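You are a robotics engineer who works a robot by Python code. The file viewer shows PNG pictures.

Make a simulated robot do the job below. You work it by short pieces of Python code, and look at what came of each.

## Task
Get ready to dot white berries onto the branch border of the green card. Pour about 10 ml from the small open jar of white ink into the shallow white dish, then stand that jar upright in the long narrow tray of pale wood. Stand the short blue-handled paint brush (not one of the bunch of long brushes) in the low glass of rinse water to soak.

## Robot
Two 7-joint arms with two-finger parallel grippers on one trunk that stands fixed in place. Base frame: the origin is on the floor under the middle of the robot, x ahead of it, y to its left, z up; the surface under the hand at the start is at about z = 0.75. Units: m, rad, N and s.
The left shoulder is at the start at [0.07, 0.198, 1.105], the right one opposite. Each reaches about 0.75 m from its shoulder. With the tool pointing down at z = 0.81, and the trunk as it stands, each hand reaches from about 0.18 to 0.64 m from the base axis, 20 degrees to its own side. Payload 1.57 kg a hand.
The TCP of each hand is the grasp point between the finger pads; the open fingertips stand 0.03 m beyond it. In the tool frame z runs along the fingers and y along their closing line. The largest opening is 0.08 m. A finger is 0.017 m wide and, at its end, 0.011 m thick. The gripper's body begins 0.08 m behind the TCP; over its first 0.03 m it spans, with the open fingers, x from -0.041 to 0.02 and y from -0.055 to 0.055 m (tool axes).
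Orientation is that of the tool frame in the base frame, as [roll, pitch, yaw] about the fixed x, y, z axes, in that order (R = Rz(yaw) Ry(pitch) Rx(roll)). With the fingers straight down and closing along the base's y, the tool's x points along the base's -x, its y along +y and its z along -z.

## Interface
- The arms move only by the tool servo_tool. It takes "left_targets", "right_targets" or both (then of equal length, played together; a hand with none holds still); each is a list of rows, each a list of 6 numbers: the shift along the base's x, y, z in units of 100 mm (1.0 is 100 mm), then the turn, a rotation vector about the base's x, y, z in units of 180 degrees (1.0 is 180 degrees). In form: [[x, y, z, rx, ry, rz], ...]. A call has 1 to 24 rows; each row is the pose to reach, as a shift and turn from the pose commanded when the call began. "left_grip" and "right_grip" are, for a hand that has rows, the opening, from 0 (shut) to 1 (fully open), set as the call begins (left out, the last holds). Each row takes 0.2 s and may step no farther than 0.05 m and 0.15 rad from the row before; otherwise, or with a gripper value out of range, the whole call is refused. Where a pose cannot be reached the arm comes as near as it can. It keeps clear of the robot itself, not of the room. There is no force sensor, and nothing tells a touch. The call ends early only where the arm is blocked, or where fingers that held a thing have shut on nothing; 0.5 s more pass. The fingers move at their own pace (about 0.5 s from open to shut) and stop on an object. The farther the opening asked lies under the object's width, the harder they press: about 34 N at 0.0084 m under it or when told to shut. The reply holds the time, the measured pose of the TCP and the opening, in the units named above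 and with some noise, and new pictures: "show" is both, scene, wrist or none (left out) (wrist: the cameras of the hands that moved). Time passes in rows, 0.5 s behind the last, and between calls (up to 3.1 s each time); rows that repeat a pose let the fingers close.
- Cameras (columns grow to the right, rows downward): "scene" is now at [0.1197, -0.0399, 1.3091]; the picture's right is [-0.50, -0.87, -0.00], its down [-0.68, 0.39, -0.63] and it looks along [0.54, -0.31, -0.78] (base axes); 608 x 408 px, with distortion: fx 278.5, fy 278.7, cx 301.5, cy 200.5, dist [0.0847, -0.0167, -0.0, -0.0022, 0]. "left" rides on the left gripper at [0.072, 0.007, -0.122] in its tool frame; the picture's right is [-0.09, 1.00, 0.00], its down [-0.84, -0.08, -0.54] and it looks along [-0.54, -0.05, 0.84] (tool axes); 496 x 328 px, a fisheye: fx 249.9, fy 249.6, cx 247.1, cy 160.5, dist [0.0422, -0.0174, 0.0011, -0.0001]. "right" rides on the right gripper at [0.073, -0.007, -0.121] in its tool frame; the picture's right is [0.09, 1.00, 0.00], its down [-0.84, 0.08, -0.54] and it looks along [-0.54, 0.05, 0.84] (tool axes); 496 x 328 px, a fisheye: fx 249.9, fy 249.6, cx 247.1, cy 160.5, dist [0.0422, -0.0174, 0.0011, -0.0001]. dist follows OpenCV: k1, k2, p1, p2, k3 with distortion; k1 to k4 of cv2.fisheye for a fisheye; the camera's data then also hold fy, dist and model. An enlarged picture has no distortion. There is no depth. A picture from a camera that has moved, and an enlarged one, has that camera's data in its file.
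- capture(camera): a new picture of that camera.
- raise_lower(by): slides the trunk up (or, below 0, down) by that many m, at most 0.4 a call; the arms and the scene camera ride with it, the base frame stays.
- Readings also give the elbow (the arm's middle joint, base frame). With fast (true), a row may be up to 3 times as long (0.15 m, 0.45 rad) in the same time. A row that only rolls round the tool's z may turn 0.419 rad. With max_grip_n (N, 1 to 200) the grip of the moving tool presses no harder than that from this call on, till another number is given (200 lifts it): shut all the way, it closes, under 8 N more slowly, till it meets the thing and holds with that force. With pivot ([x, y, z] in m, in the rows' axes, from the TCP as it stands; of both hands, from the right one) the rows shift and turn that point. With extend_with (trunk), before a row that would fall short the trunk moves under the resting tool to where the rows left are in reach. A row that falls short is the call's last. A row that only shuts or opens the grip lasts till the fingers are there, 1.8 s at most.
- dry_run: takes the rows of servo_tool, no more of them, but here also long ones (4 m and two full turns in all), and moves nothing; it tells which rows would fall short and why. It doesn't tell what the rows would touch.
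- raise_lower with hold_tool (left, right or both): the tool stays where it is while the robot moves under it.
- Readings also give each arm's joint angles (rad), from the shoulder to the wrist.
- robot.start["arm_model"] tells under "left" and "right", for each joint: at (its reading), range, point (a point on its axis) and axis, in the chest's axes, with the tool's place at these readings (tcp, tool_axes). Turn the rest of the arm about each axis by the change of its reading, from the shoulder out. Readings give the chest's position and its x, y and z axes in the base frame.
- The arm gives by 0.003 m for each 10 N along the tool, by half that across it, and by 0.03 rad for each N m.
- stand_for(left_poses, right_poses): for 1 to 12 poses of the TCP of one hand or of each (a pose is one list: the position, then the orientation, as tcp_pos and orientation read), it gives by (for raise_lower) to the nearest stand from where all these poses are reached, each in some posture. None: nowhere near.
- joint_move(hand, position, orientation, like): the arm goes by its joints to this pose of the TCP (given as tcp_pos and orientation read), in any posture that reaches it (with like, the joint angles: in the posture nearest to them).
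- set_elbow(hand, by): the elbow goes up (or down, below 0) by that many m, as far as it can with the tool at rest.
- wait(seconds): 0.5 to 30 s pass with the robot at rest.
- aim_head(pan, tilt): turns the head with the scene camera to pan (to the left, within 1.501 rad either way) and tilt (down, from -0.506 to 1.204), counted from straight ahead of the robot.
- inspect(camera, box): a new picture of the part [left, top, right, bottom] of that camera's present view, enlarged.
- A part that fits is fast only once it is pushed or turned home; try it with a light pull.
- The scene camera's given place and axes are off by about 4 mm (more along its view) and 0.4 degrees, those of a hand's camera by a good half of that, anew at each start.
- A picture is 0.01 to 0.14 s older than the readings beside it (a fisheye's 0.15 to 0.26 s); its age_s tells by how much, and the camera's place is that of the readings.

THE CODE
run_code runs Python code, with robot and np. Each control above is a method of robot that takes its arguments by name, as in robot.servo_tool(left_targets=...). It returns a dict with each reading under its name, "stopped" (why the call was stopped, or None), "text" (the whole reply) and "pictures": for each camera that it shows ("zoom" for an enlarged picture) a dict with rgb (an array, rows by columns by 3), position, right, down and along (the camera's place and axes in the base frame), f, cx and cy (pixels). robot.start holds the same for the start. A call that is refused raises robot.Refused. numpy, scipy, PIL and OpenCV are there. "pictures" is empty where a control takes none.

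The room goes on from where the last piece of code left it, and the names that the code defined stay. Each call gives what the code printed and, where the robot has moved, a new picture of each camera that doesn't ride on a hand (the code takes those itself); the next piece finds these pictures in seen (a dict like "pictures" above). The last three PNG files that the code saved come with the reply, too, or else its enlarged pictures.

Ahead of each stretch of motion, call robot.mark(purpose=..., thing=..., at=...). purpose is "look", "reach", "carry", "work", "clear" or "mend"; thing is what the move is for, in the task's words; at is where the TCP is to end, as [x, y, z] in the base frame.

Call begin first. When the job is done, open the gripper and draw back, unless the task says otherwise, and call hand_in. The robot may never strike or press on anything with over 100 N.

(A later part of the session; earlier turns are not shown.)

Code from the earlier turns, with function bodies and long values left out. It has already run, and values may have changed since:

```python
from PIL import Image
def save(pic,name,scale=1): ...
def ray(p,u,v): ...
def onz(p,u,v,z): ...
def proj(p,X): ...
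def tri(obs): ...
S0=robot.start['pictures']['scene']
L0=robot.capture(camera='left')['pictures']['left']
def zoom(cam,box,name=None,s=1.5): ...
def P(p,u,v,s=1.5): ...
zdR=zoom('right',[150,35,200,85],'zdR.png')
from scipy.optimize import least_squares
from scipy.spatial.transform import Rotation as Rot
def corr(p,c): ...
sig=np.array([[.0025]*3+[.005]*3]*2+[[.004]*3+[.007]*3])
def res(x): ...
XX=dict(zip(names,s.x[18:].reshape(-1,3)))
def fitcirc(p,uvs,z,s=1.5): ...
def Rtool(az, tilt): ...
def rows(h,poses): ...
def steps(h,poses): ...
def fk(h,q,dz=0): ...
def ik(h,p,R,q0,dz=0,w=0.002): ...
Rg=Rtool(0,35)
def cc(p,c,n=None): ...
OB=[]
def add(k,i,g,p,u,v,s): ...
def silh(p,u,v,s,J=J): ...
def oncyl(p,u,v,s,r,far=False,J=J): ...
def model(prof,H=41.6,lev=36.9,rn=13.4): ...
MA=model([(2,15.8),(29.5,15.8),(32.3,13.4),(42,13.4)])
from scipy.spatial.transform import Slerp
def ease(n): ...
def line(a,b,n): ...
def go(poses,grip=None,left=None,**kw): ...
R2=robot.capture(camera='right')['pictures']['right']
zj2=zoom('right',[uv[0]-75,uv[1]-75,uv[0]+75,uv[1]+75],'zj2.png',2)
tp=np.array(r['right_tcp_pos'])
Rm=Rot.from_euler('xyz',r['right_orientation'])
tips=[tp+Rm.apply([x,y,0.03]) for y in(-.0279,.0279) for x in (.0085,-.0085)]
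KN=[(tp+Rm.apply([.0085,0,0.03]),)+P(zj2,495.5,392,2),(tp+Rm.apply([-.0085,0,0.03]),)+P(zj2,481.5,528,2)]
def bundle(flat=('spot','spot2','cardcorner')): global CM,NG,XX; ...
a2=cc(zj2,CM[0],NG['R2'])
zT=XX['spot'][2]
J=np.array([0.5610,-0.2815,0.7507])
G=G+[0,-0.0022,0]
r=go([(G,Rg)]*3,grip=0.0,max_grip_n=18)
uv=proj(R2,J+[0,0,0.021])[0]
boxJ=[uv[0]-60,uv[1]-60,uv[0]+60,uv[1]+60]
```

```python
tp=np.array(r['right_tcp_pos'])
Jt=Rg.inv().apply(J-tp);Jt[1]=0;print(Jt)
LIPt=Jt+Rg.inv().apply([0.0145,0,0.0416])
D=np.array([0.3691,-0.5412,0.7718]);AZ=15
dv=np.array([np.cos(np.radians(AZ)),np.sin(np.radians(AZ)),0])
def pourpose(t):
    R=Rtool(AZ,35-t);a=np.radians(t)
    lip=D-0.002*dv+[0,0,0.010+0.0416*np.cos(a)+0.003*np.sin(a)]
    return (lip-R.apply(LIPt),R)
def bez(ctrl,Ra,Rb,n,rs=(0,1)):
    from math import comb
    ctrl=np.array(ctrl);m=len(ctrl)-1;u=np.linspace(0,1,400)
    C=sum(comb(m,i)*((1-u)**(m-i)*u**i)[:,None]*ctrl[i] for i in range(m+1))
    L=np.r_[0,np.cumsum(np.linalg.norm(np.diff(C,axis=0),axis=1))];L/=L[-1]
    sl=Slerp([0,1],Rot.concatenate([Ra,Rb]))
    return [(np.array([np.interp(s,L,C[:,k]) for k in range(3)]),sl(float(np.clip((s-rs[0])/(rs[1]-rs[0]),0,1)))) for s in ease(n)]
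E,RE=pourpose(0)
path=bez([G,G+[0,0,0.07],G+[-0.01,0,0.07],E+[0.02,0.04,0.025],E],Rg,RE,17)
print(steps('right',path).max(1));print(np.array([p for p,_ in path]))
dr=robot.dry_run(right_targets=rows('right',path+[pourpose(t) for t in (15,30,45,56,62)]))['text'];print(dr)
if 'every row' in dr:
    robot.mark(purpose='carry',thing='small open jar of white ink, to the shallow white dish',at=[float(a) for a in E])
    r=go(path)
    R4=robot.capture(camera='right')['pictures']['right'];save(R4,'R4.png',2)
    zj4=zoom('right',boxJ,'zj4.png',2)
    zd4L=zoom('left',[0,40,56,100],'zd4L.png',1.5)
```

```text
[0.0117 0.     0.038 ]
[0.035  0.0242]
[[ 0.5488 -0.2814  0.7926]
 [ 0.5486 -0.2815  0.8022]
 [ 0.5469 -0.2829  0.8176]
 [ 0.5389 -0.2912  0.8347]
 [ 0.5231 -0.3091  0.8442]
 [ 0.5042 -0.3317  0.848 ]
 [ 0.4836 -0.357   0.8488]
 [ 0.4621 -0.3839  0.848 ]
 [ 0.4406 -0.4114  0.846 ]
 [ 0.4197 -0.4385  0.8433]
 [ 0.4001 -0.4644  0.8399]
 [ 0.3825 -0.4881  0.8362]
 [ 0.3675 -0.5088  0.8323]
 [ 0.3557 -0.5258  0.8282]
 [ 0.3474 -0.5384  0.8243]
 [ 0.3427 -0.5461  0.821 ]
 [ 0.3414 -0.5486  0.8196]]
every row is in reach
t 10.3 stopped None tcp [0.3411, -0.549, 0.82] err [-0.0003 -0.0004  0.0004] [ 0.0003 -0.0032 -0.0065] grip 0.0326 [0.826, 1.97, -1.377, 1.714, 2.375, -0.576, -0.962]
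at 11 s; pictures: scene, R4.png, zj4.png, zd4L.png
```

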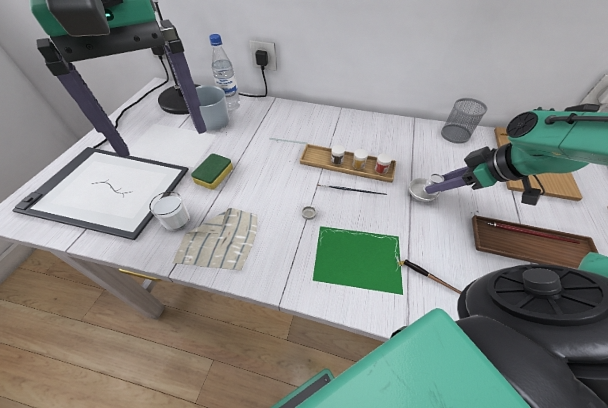

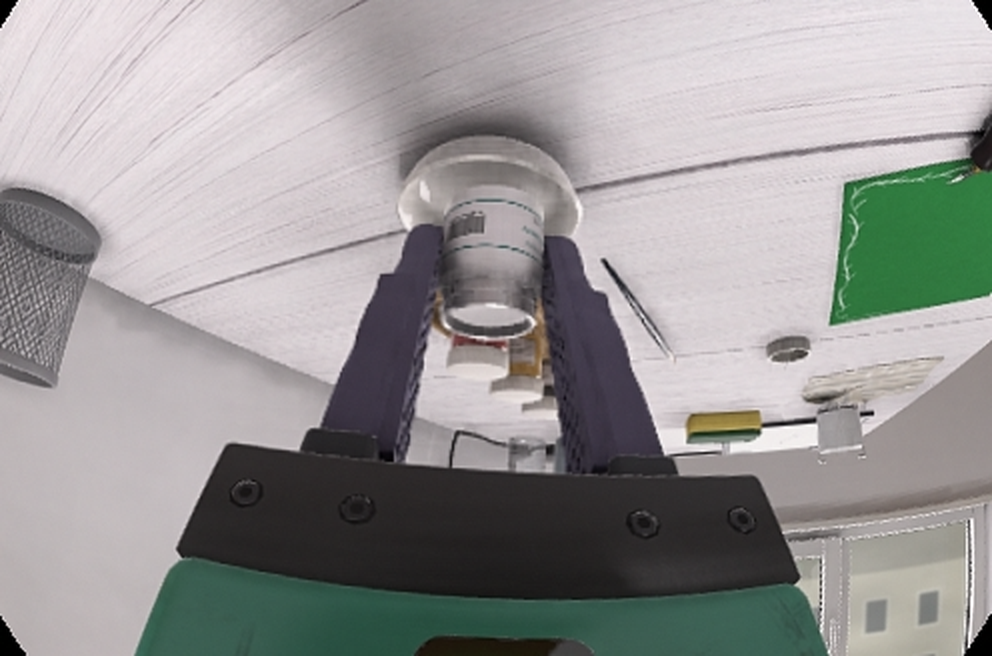

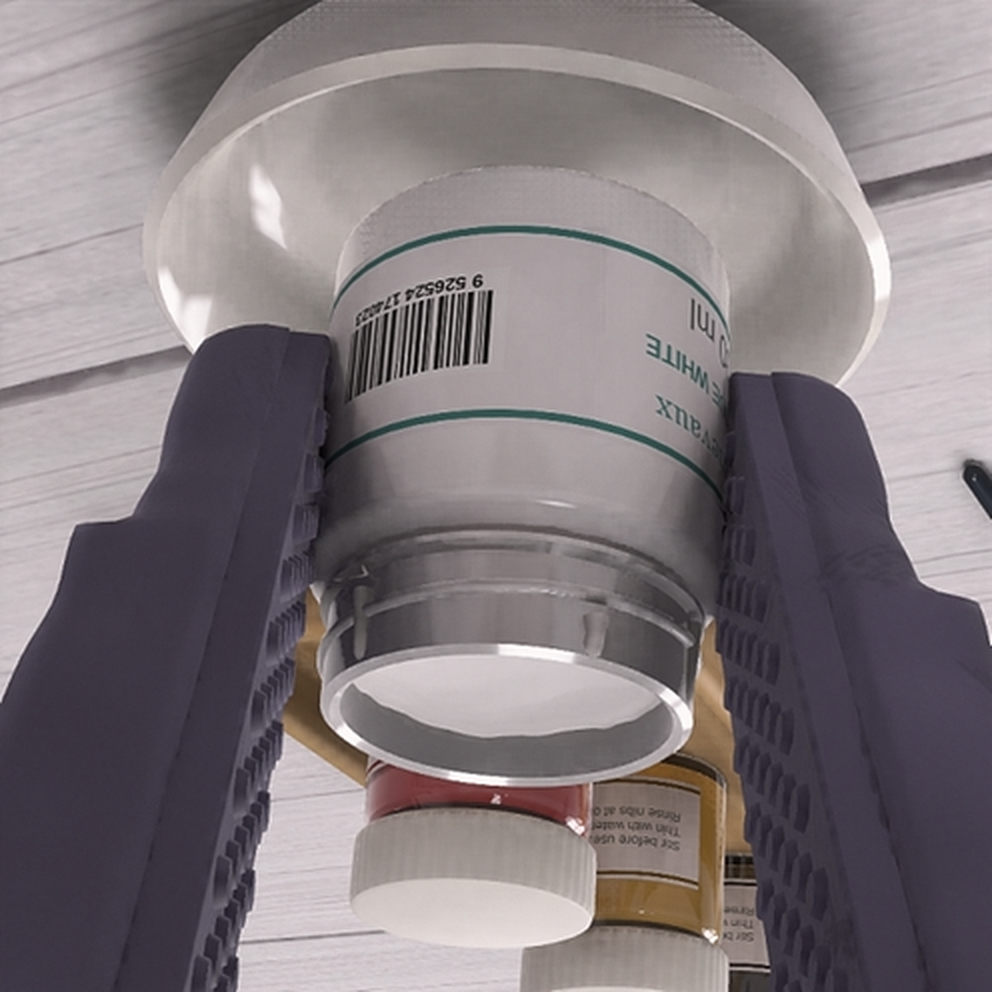

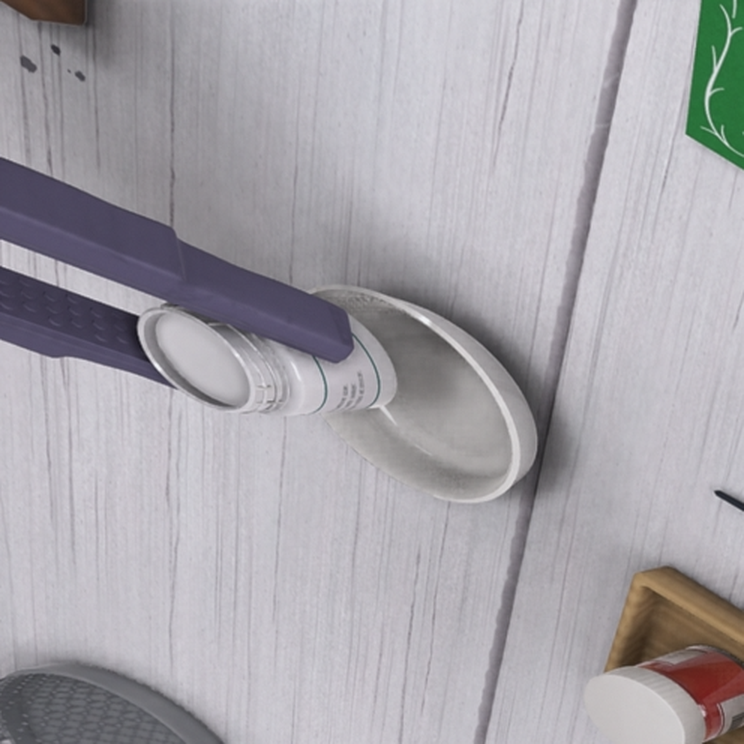

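```python
a4=cc(zj4,CM[0])
for z in (0.769,0.7718,0.774): print(z,fitcirc(a4,[(185,345),(142,240),(200,137),(350,62),(520,43),(700,77),(830,160),(890,275),(850,372)],z,2))
f_,_=fitcirc(a4,[(185,345),(142,240),(200,137),(350,62),(520,43),(700,77),(830,160),(890,275),(850,372)],0.7718,2)
def shots(tag):
    a=zoom('scene',[392,152,458,206],'s%s.png'%tag,1.5);b=zoom('left',[0,40,56,100],'l%s.png'%tag,1.5);c=zoom('right',[175,70,315,190],'r%s.png'%tag,2);return a,b,c
if np.linalg.norm(f_[:2]-D[:2])<0.005:
    ts=[1,4,8,12,16,19.5,22.5,25.5,28.5,31.5,34.5,37,39.5,42,44,46,47.5,49,50]
    path=[pourpose(t) for t in ts]
    dr=robot.dry_run(right_targets=rows('right',path+[pourpose(56),pourpose(60)]))['text'];print(dr)
    if 'every row' in dr:
        robot.mark(purpose='work',thing='pour about 10 ml of white ink into the shallow white dish',at=[float(a) for a in pourpose(56)[0]])
        r=go(path);sh50=shots('50')
```

```text
0.769 (array([ 0.3743, -0.5419,  0.0364]), np.float64(0.00045963017318560034))
0.7718 (array([ 0.3704, -0.5431,  0.0355]), np.float64(0.00044806931477396617))
0.774 (array([ 0.3673, -0.544 ,  0.0348]), np.float64(0.0004389857832033592))
every row is in reach
t 15.5 stopped None tcp [0.348, -0.5475, 0.8285] err [ 0.0002 -0.0006 -0.0003] [ 0.0028  0.003  -0.0001] grip 0.0326 [0.583, 1.429, -0.719, 1.466, 1.398, -1.679, -0.271]
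at 16 s; pictures: scene, s50.png, l50.png, r50.png
```

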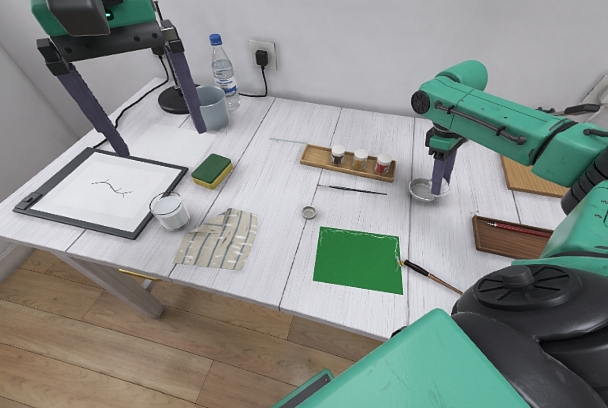

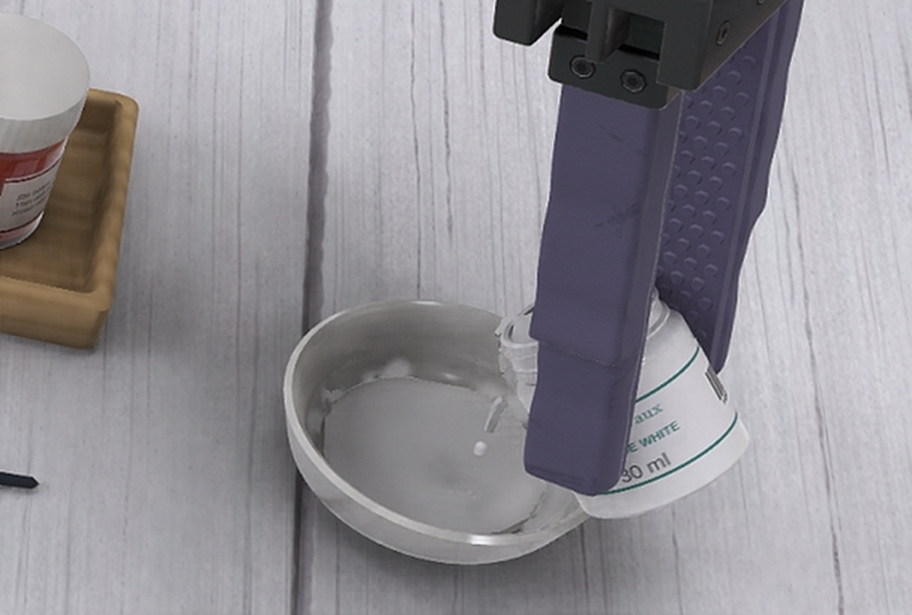

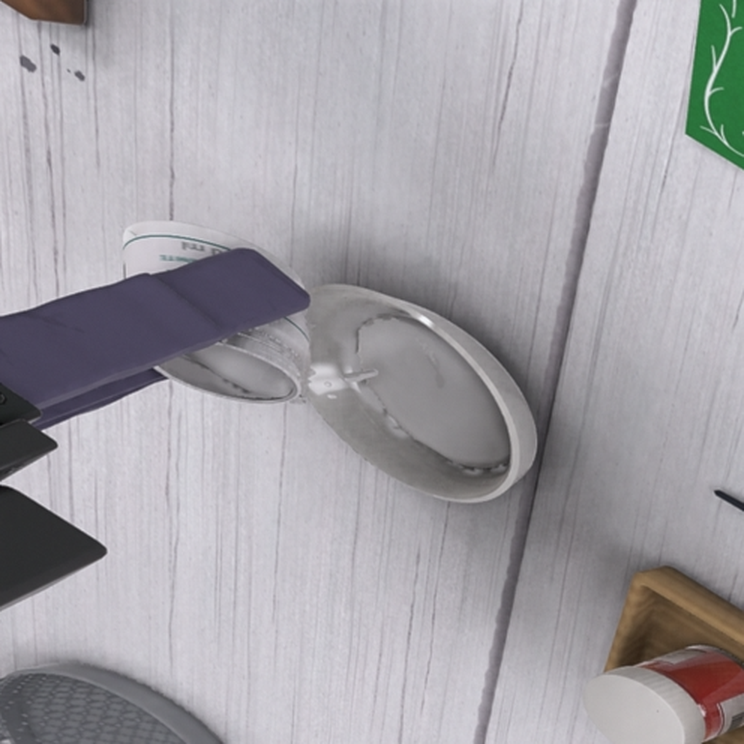

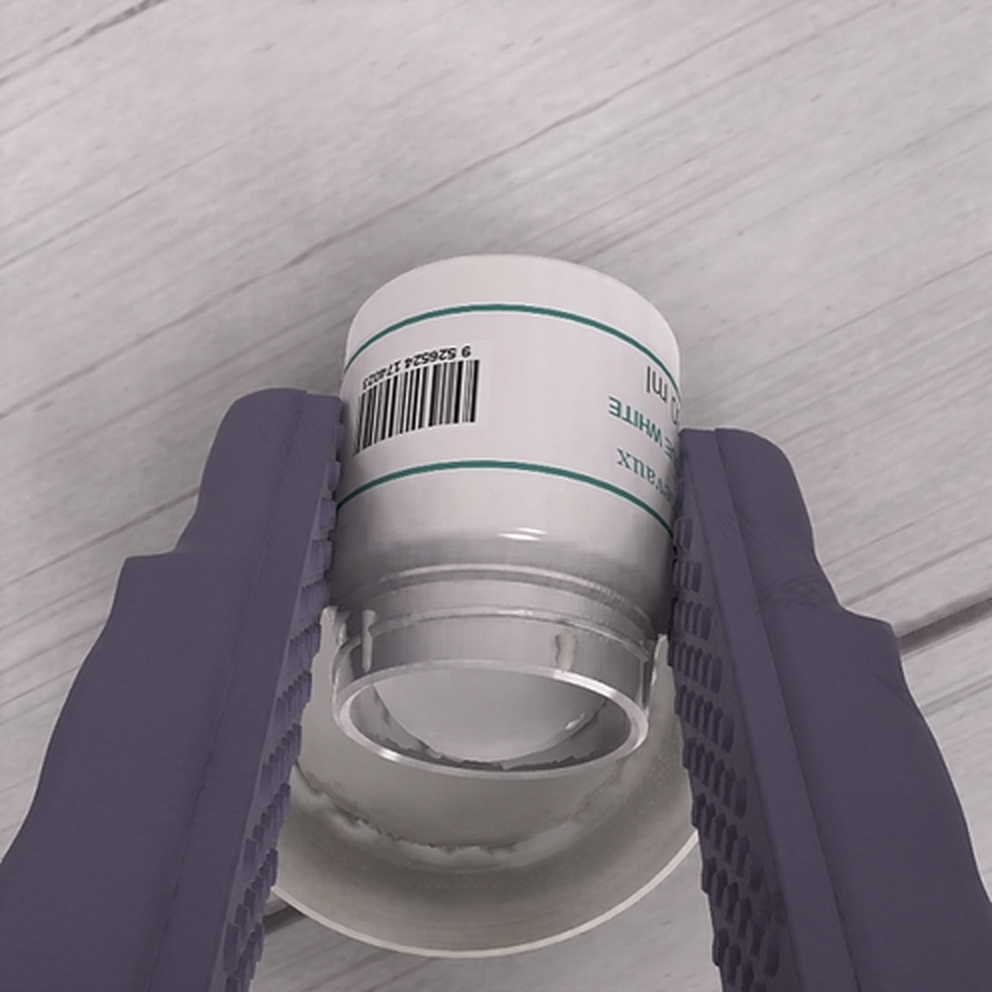

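```python
def enh(p,name,lo,hi,s):
    Image.fromarray(np.clip((p['rgb'].astype(float)-lo)*255/(hi-lo),0,255).astype('uint8')).resize((int(p['rgb'].shape[1]*s),int(p['rgb'].shape[0]*s)),Image.LANCZOS).save(name)
p1=zoom('scene',[404,174,446,204]);enh(p1,'p1.png',70,220,1.5)
p2=zoom('left',[10,50,42,84]);enh(p2,'p2.png',70,220,2)
p3=zoom('right',[205,125,285,195]);enh(p3,'p3.png',50,200,2)
```

```text
at 20 s; pictures: p1.png, p2.png, p3.png
```

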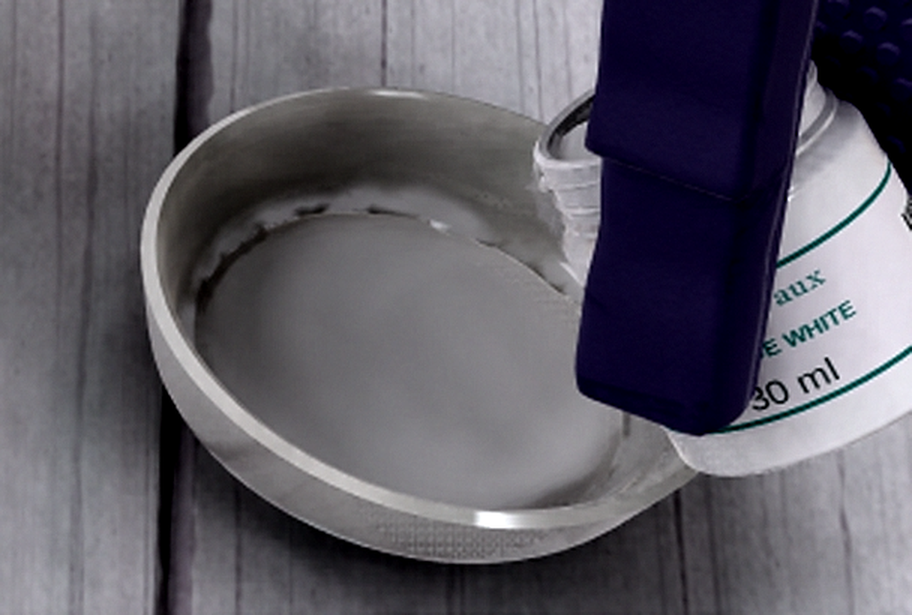

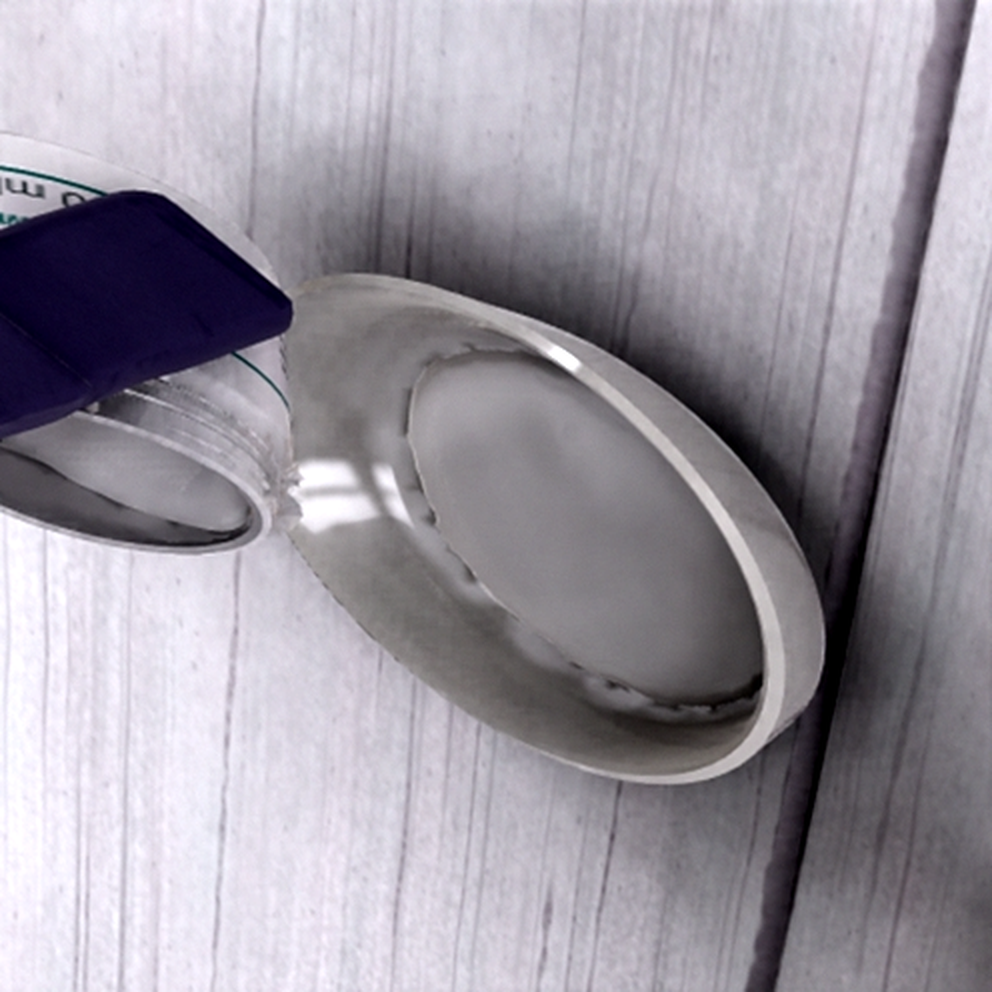

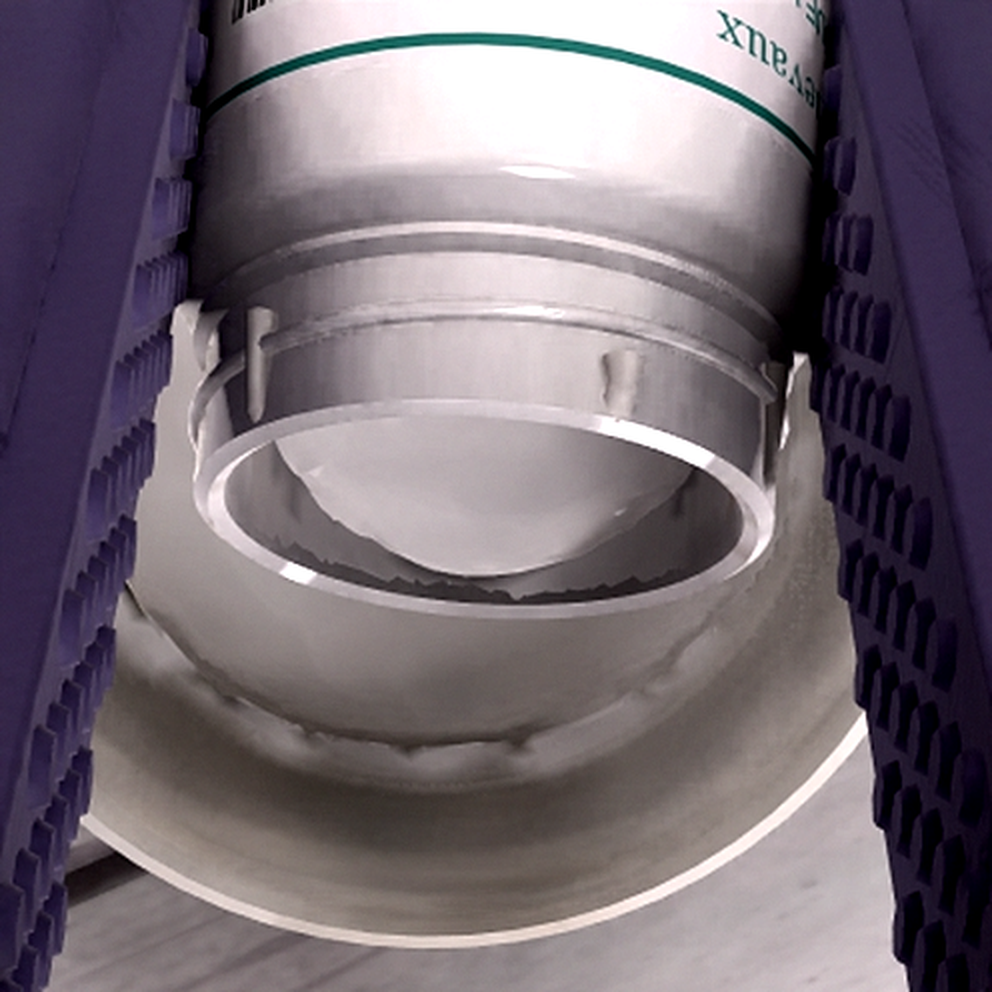

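```python
q1=cc(p1,CM[2],NG['S0']);q2=cc(p2,CM[1],NG['L0']);q3=cc(p3,CM[0])
rim1=[(140,245),(200,130),(360,87),(520,114),(500,528),(640,503),(300,467),(190,368)]
rim2=[(350,275),(580,355),(720,495),(781,660),(670,784),(500,733),(350,610)]
rim3=[(85,828),(230,913),(440,948),(680,897),(860,740)]
pool1=[(196,325),(225,265),(275,229),(360,213),(470,240),(560,295),(622,420),(600,475)]
pool2=[(500,350),(430,368),(409,430),(440,530),(500,604),(580,668),(690,706),(750,690)]
pool3=[(135,595),(220,680),(320,732),(430,747),(560,728),(670,665)]
zR=0.772
for q,rim,pool,s_ in ((q1,rim1,pool1,1.5),(q2,rim2,pool2,2),(q3,rim3,pool3,2)):
    c,e=fitcirc(q,rim,zR,s_);print('rim',c,e)
    for z in (0.756,0.757,0.758,0.759,0.760,0.762):
        k,e=fitcirc(q,pool,z,s_);print('  ',z,(k[:2]-c[:2])*1000,k[2],round(e,5))
# empty dish: floor ring seen from above
q=cc(zdR,CM[0],NG['R0']);c,e=fitcirc(q,[(180,360),(360,167),(620,440),(440,634),(530,238),(270,563)],zR);print(c)
for z in (0.752,0.754,0.756,0.758):
    k,e=fitcirc(q,[(299,390),(320,460),(370,506),(440,520),(510,498),(305,335)],z);k2,e2=fitcirc(q,[(256,360),(270,302),(355,532),(400,551),(470,553)],z);print(z,(k[:2]-c[:2])*1000,k[2],(k2[:2]-c[:2])*1000,k2[2])
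# ink edge in the jar
tp=np.array(r['right_tcp_pos']);Rm=Rot.from_euler('xyz',r['right_orientation'])
Rj=Rm*Rg.inv();Jb=tp+Rm.apply(Jt)
def injar(q,Rj,Jb):
    w=dict(q);w['position']=Rj.inv().apply(q['position']-Jb)
    for k in('right','down','along'): w[k]=Rj.inv().apply(q[k])
    return w
w=injar(q3,Rj,Jb)
for H in (0.040,0.0416,0.043): print(H,fitcirc(w,[(224,500),(470,417),(743,530),(520,603),(310,563),(650,586)],H,2))
c,_=fitcirc(w,[(224,500),(470,417),(743,530),(520,603),(310,563),(650,586)],0.0416,2)
up=Rj.inv().apply([0,0,1]);print(up,np.degrees(np.arccos(up[2])))
for u,v in [(280,455),(330,515),(400,556),(470,577),(540,568),(620,530),(690,472)]:
    h=oncyl(w,u,v,2,c[2],True,np.r_[c[:2],0])/1000;X=onz(*P(w,u,v,2),h)-np.r_[c[:2],0];print(X*1000,1000*(X-[c[2],0,.0416])@up)
```

```text
rim [ 0.3701 -0.5414  0.0358] 0.000552671451576385
   0.756 [ 1.2244 -2.8302] 0.02565058578408689 0.00046
   0.757 [ 0.7645 -1.9198] 0.025603866741671845 0.00046
   0.758 [ 0.3046 -1.0093] 0.025557147699367802 0.00046
   0.759 [-0.1553 -0.0989] 0.025510428656960585 0.00046
   0.76 [-0.6152  0.8115] 0.025463709614574295 0.00046
   0.762 [-1.535   2.6323] 0.02537027152983513 0.00046
rim [ 0.3704 -0.5415  0.036 ] 0.0008181899414886895
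   0.756 [ 0.0697 -4.4249] 0.02582778445407645 0.00033
   0.757 [ 0.0859 -3.3267] 0.025772551716105818 0.00033
   0.758 [ 0.102  -2.2284] 0.025717318978128085 0.00033
   0.759 [ 0.1181 -1.1302] 0.025662086240112385 0.00032
   0.76 [ 0.1343 -0.032 ] 0.02560685350210364 0.00032
   0.762 [0.1665 2.1644] 0.025496388026086246 0.00032
rim [ 0.372  -0.5411  0.0355] 0.0003125094162500022
   0.756 [0.4534 0.2662] 0.02609397673741369 0.00013
   0.757 [0.1779 0.1666] 0.025970994255110916 0.00013
   0.758 [-0.0976  0.067 ] 0.02584801177257999 0.00013
   0.759 [-0.3731 -0.0326] 0.025725029290057704 0.00013
   0.76 [-0.6486 -0.1322] 0.025602046807667977 0.00013
   0.762 [-1.1996 -0.3313] 0.025356081843467836 0.00012
[ 0.3707 -0.5409  0.0358]
0.752 [ 1.9157 -2.3818] 0.020423791756902836 [ 1.244  -3.0558] 0.026423670569856807
0.754 [ 1.5357 -1.8615] 0.02034420464438714 [ 0.8667 -2.5328] 0.02632070322325387
0.756 [ 1.1557 -1.3411] 0.020264617531853706 [ 0.4893 -2.0098] 0.026217735876900135
0.758 [ 0.7757 -0.8207] 0.02018503041941175 [ 0.1119 -1.4868] 0.02611476853045509
0.04 (array([0.0053, 0.0016, 0.0131]), np.float64(0.0005271283510046611))
0.0416 (array([0.0013, 0.0014, 0.0128]), np.float64(0.0005128932972414055))
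0.043 (array([-0.0022,  0.0012,  0.0125]), np.float64(0.0005004376534556432))
[-0.7675  0.0035  0.6411] 50.12646678588014
[  6.772  -10.8287  36.36  ] 1.2029908231356863
[ 9.9811 -7.9452 38.3   ] -0.006105138797839074
[12.1368 -3.9729 39.53  ] -0.8582433990970141
[12.7641 -0.0484 40.2   ] -0.8965048981407578
[12.2188  3.7352 39.56  ] -0.8752002989538222
[10.0585  7.8476 37.81  ] -0.3248674507382101
[ 6.2429 11.129  35.67  ] 1.242835419383329
at 20 s; pictures: none, as the robot has not moved
```

```python
def pp2(t,f):
    p,R=pourpose(t);return (p+f*dv,R)
path=[pp2(50+4.5*s,0.007*s) for s in ease(5)]
r=go(path);sh54=shots('54')
```

```text
t 21.5 stopped None tcp [0.3557, -0.5462, 0.8281] err [-0.0003 -0.0015  0.0002] [-0.0002 -0.0014 -0.004 ] grip 0.0326 [0.672, 1.302, -0.735, 1.365, 1.276, -1.806, -0.288]
at 22 s; pictures: scene, s54.png, l54.png, r54.png
```

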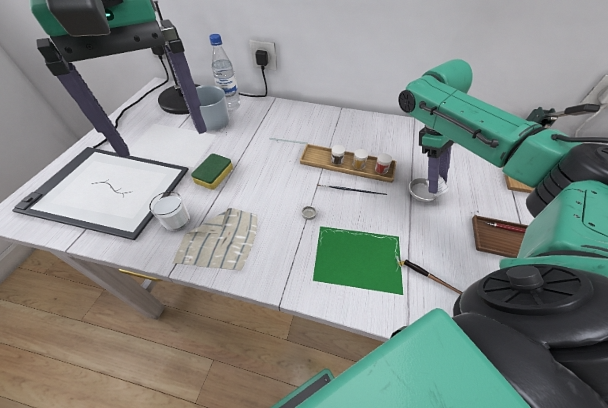

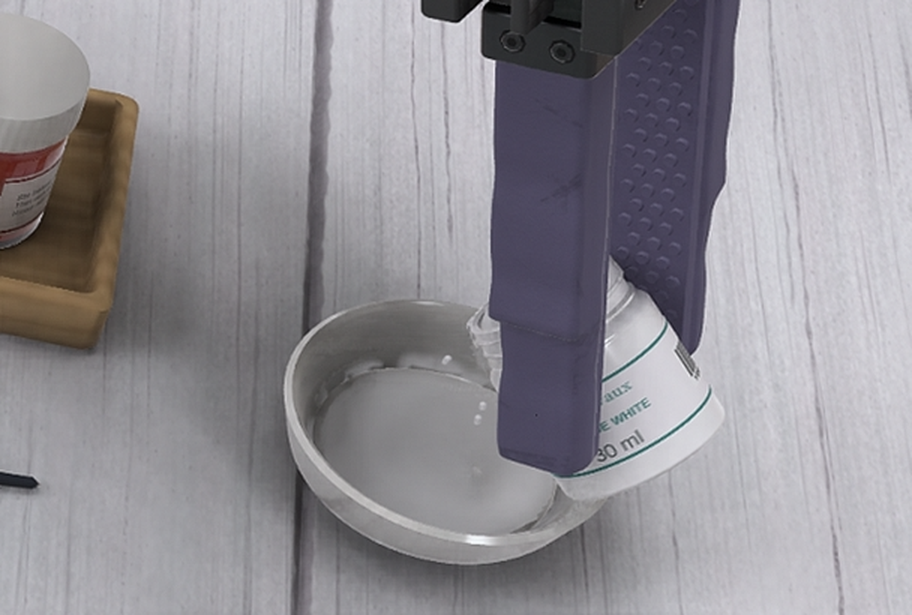

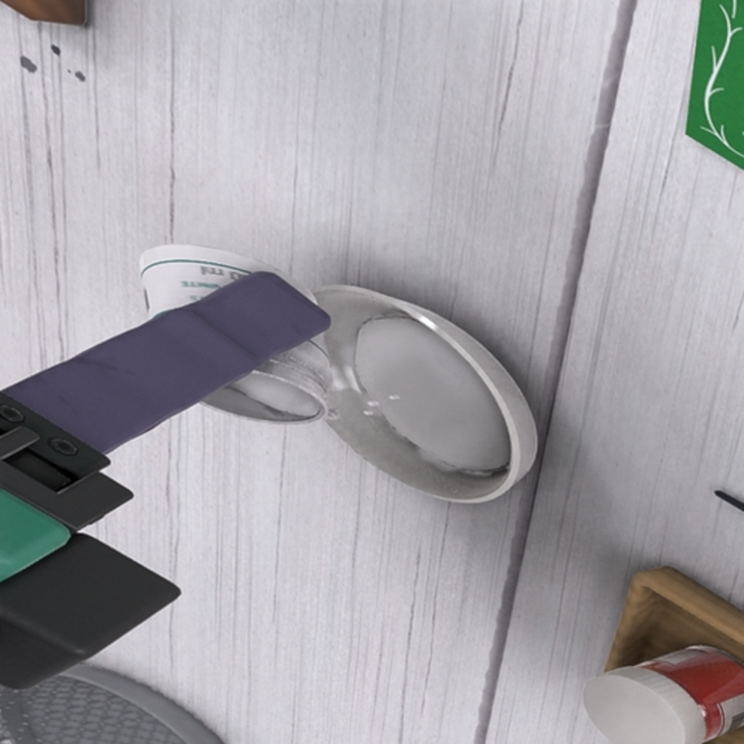

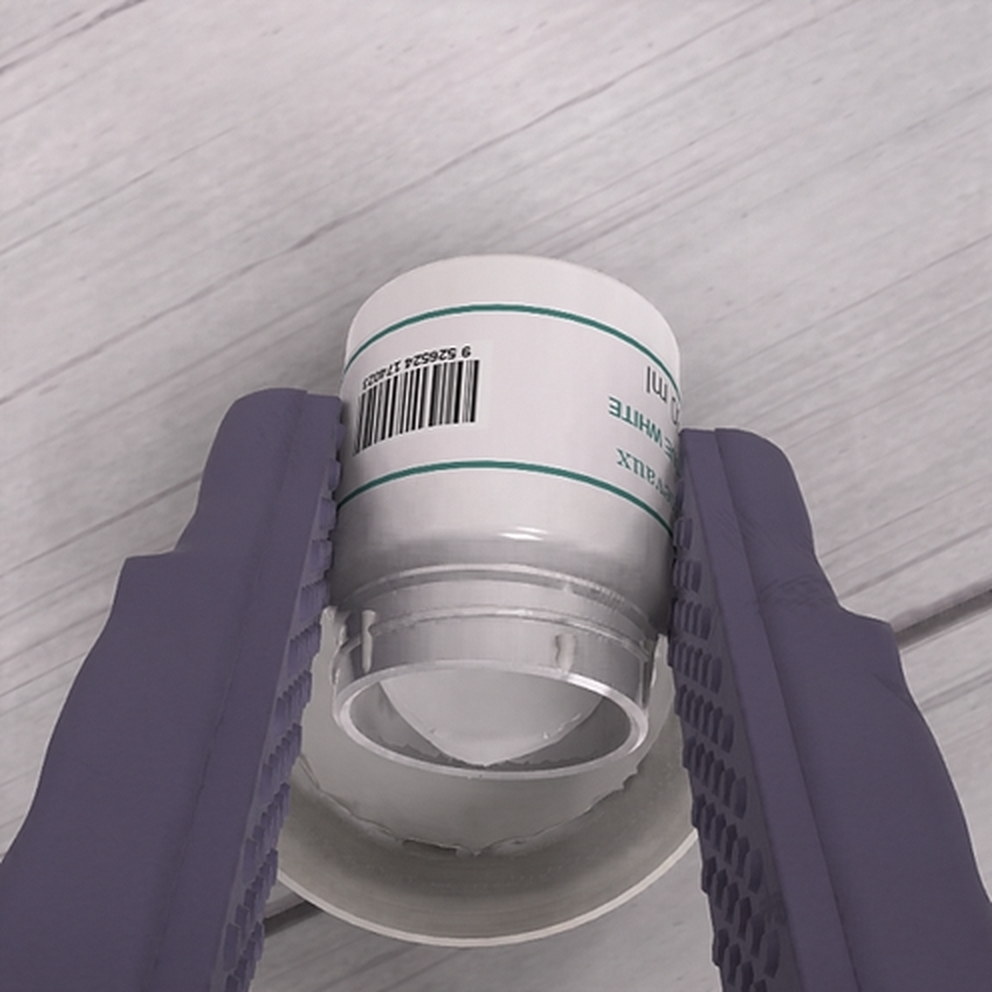

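```python
path=[]
for s in ease(12):
    p,R=pp2(54.5*(1-s),0.007+0.006*s);path.append((p+[0,0,0.010*s],R))
print(steps('right',path).max(1))
robot.mark(purpose='work',thing='right the jar of white ink over the dish after the pour',at=[float(a) for a in path[-1][0]])
r=go(path)
tp=np.array(r['right_tcp_pos']);Rm=Rot.from_euler('xyz',r['right_orientation']);Jb=tp+Rm.apply(Jt)
uv=proj(S0,Jb+[0,0,0.03])[0]
j5=zoom('scene',[uv[0]-18,uv[1]-12,uv[0]+18,uv[1]+12]);enh(j5,'p1.png',70,240,1.5)
p5=zoom('left',[2,48,44,88]);enh(p5,'p2.png',70,240,2)
r5=zoom('right',[190,60,300,175]);enh(r5,'p3.png',40,240,2)
```

```text
[0.0018 0.1231]
t 25.2 stopped None tcp [0.3534, -0.546, 0.8297] err [-0.0005 -0.0007  0.0001] [-0.001  -0.0014  0.0039] grip 0.0325 [0.759, 1.965, -1.29, 1.716, 2.367, -0.586, -0.927]
at 26 s; pictures: scene, p1.png, p2.png, p3.png
```

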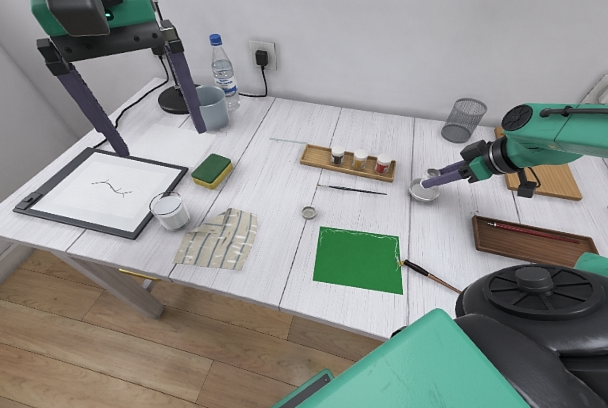

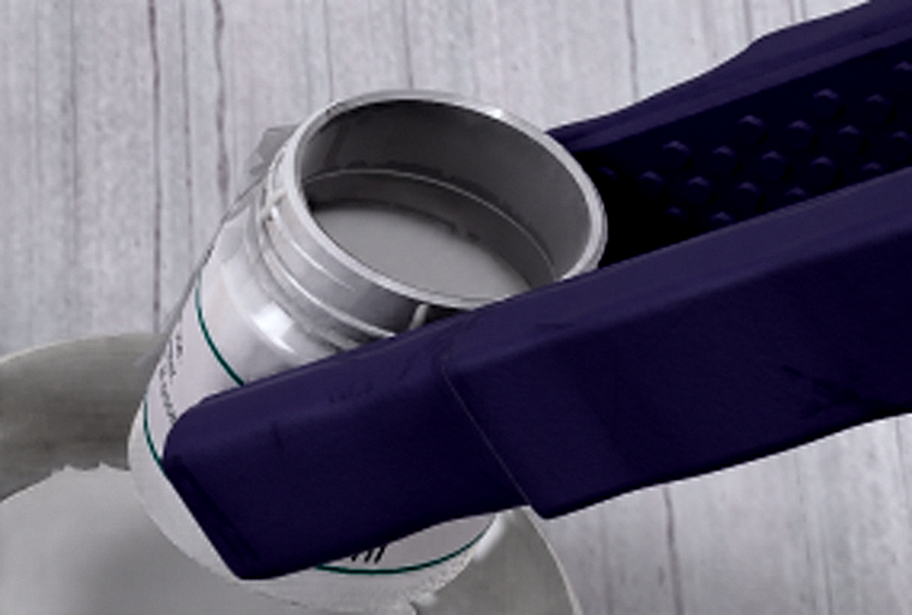

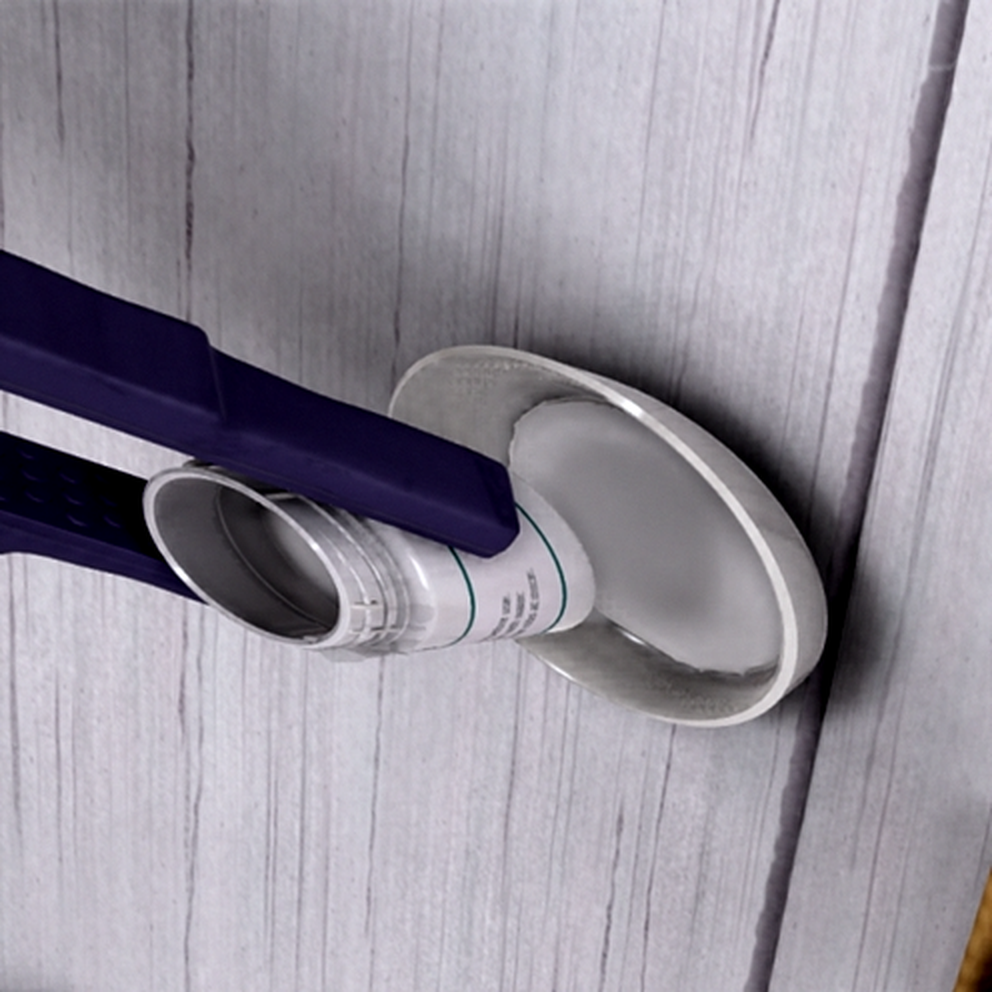

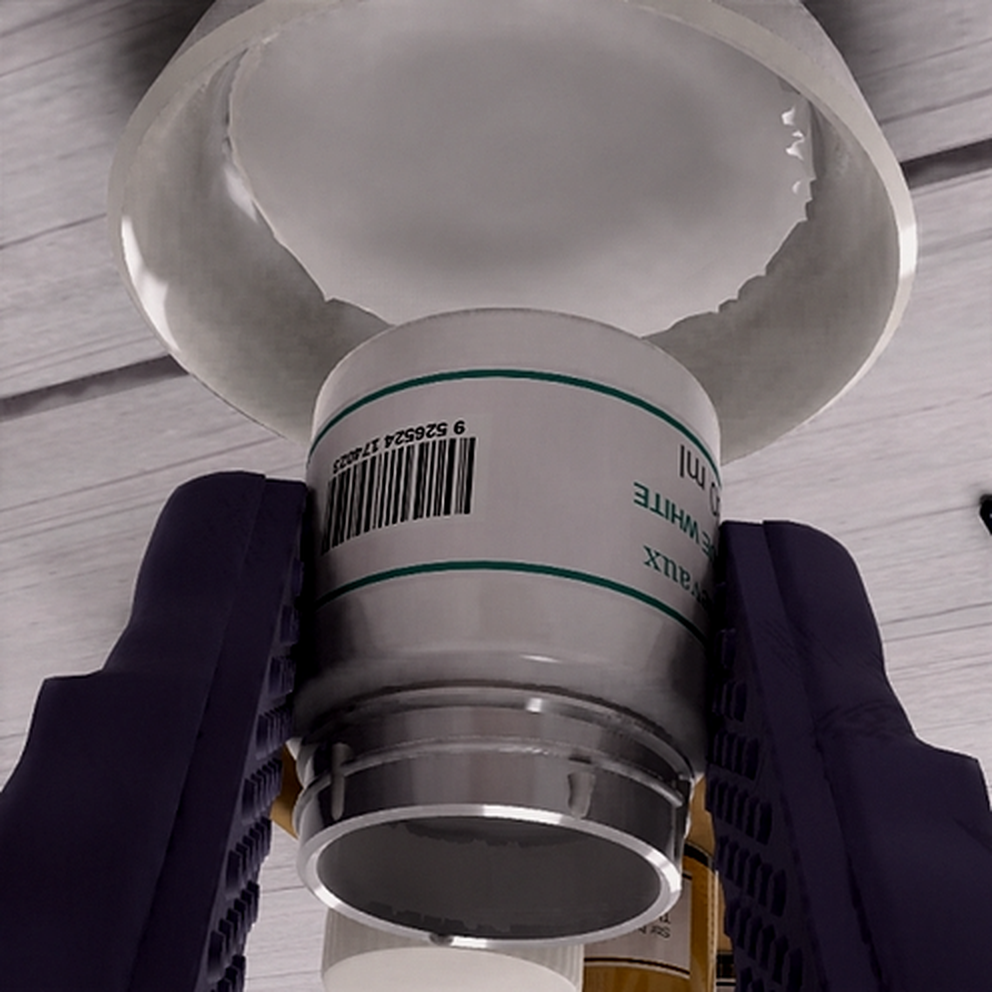

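```python
q=cc(j5,CM[2],NG['S0']);zr=Jb[2]+0.0416
c,e=fitcirc(q,[(297,165),(330,117),(395,101),(500,127),(570,178),(593,230),(350,262),(470,301)],zr);print(c,e,Jb)
Jc=np.r_[c[:2],Jb[2]]
print('neck end',[oncyl(q,u,v,1.5,c[2],True,Jc) for u,v in [(360,169),(450,185),(520,225)]])
for rb in (0.015,0.0158):
    lv=[oncyl(q,u,v,1.5,rb,True,Jc) for u,v in [(340,203),(390,208),(450,231),(510,272)]];print(rb,lv,MA[0]-MA[3](np.mean(lv)))
q=cc(p5,CM[1],NG['L0']);c,e=fitcirc(q,[(390,400),(470,345),(635,403),(745,510),(797,640),(710,727),(560,676)],zR,2);print(c,e)
for z in (0.759,0.760,0.761,0.762):
    k,e=fitcirc(q,[(570,401),(520,422),(510,460),(600,605),(660,648),(725,671),(770,660)],z,2);print(z,(k[:2]-c[:2])*1000,k[2],e)
j6=zoom('scene',[uv[0]-18,uv[1]-12,uv[0]+18,uv[1]+12]);enh(j6,'p1.png',60,200,1.5)
t6=zoom('scene',[294,134,354,176],'t6.png',1.5)
t6L=zoom('left',[75,118,135,176],'t6L.png',2)
```

```text
[ 0.3662 -0.5379  0.0136] 0.000378449002833724 [ 0.3652 -0.5428  0.7919]
neck end [np.float64(32.3), np.float64(32.28), np.float64(32.69)]
0.015 [np.float64(26.05), np.float64(26.06), np.float64(25.78), np.float64(25.97)] 7.219427285232371
0.0158 [np.float64(25.23), np.float64(25.35), np.float64(25.09), np.float64(25.15)] 7.846875658507859
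[ 0.3705 -0.5421  0.0362] 0.0001934213423468792
0.759 [-0.2764 -0.3547] 0.02614294720116776 0.0006677904998455657
0.76 [-0.2599  0.7434] 0.02608667950196378 0.0006663532081288004
0.761 [-0.2434  1.8415] 0.026030411802510197 0.0006649159167664148
0.762 [-0.2269  2.9395] 0.02597414410312241 0.0006634786253267022
at 26 s; pictures: p1.png, t6.png, t6L.png
```

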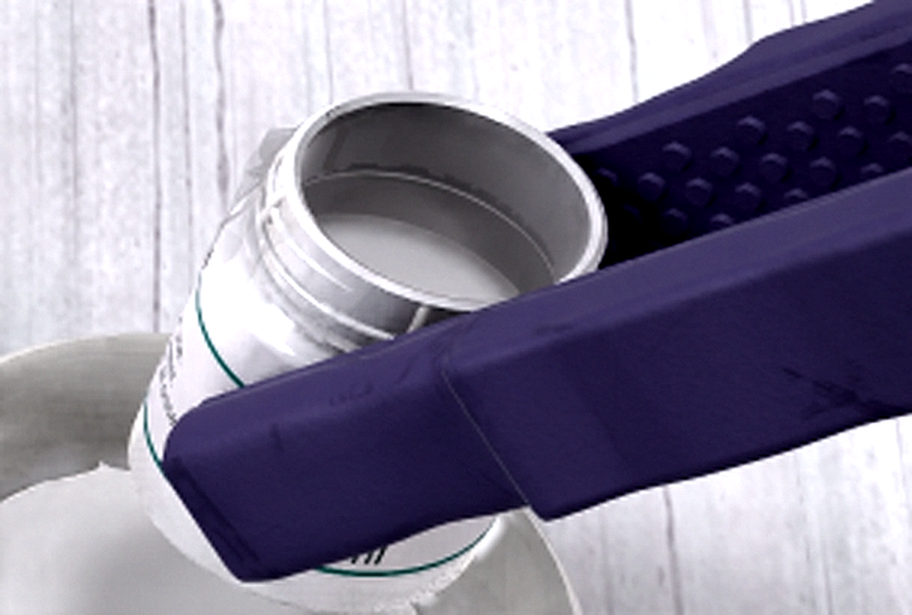

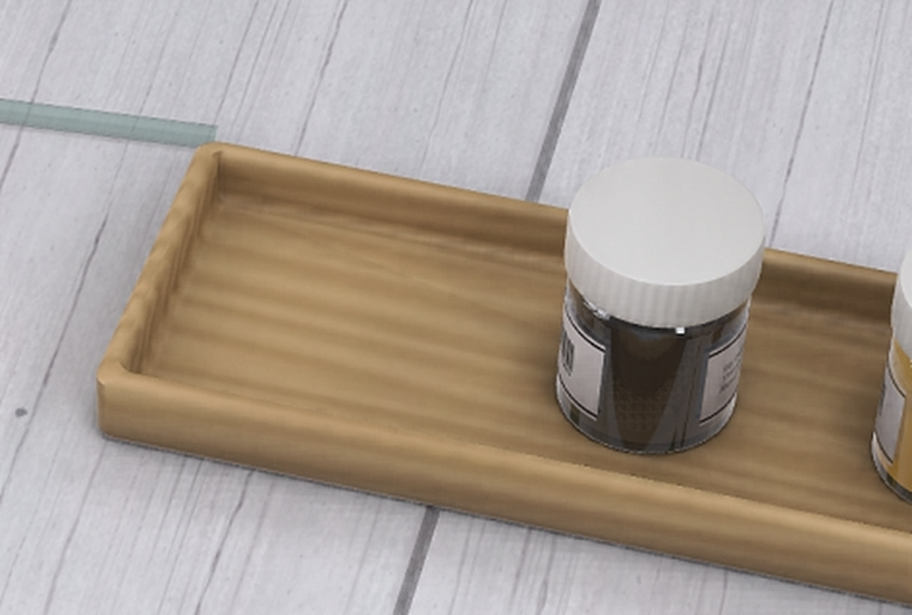

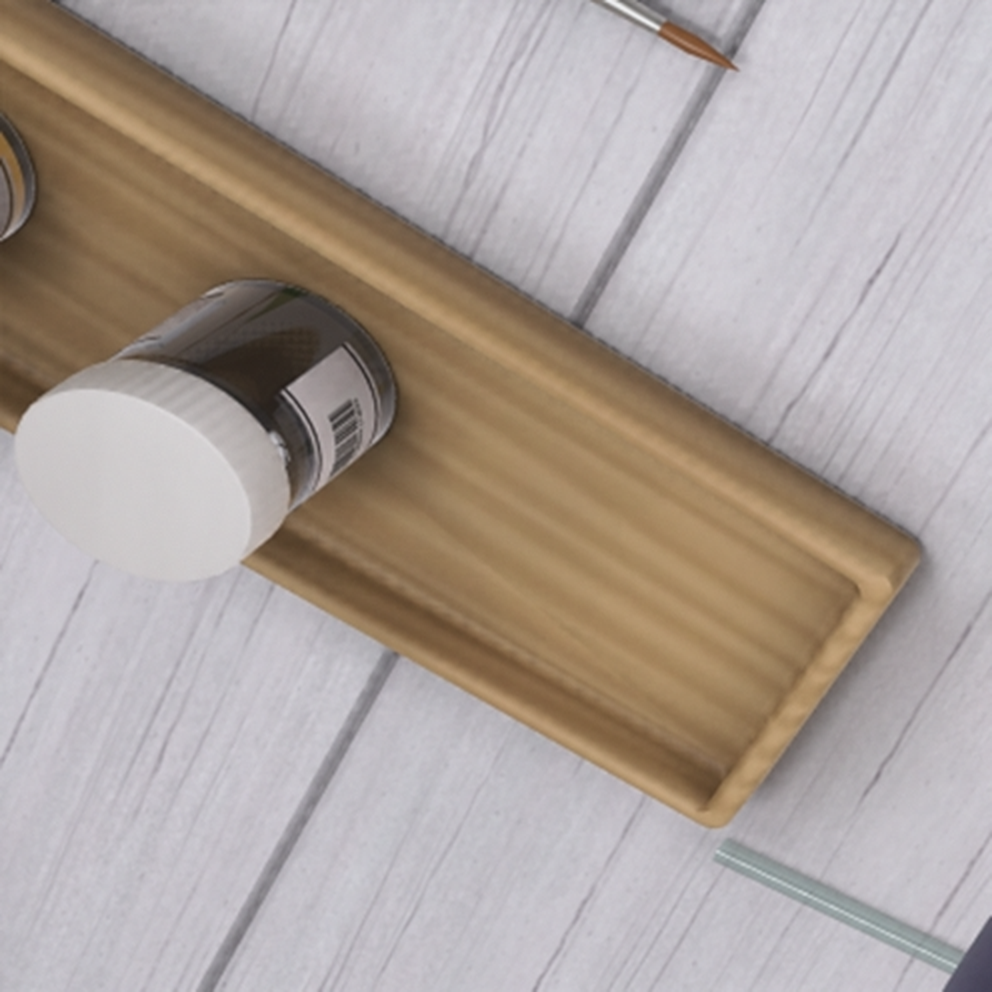

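```python
uvr=proj(cc(S0,CM[2]),np.r_[Jc[:2],zr]);uvr=proj(S0,onz(*P(j6,447,200),zr))[0]
def avg(cam,box,n=4):
    ps=[zoom(cam,box) for _ in range(n)];p=dict(ps[0]);p['rgb']=np.mean([a['rgb'] for a in ps],0);return p
j7=avg('scene',[uvr[0]-12,uvr[1]-7,uvr[0]+12,uvr[1]+9]);enh(j7,'p1.png',40,220,1.5)
uvl=proj(L0,onz(*P(p5,248,557,2),zr))[0]
j7L=avg('left',[uvl[0]-9,uvl[1]-9,uvl[0]+10,uvl[1]+10]);enh(j7L,'p2.png',30,200,2)
r7=avg('right',[190,40,300,130],2);enh(r7,'p3.png',60,220,2)
```

```text
Traceback (most recent call last):
  File "code27", line 6, in <module>
    j7L=avg('left',[uvl[0]-9,uvl[1]-9,uvl[0]+10,uvl[1]+10]);enh(j7L,'p2.png',30,200,2)
  File "code27", line 3, in avg
    ps=[zoom(cam,box) for _ in range(n)];p=dict(ps[0]);p['rgb']=np.mean([a['rgb'] for a in ps],0);return p
        ~~~~^^^^^^^^^
  File "code3", line 2, in zoom
    z=robot.inspect(camera=cam,box=[int(b) for b in box])['pictures']['zoom']
      ~~~~~~~~~~~~~^^^^^^^^^^^^^^^^^^^^^^^^^^^^^^^^^^^^^^
Refused: -2 is not a number from 0 to 496
at 26 s; pictures: p1.png
```

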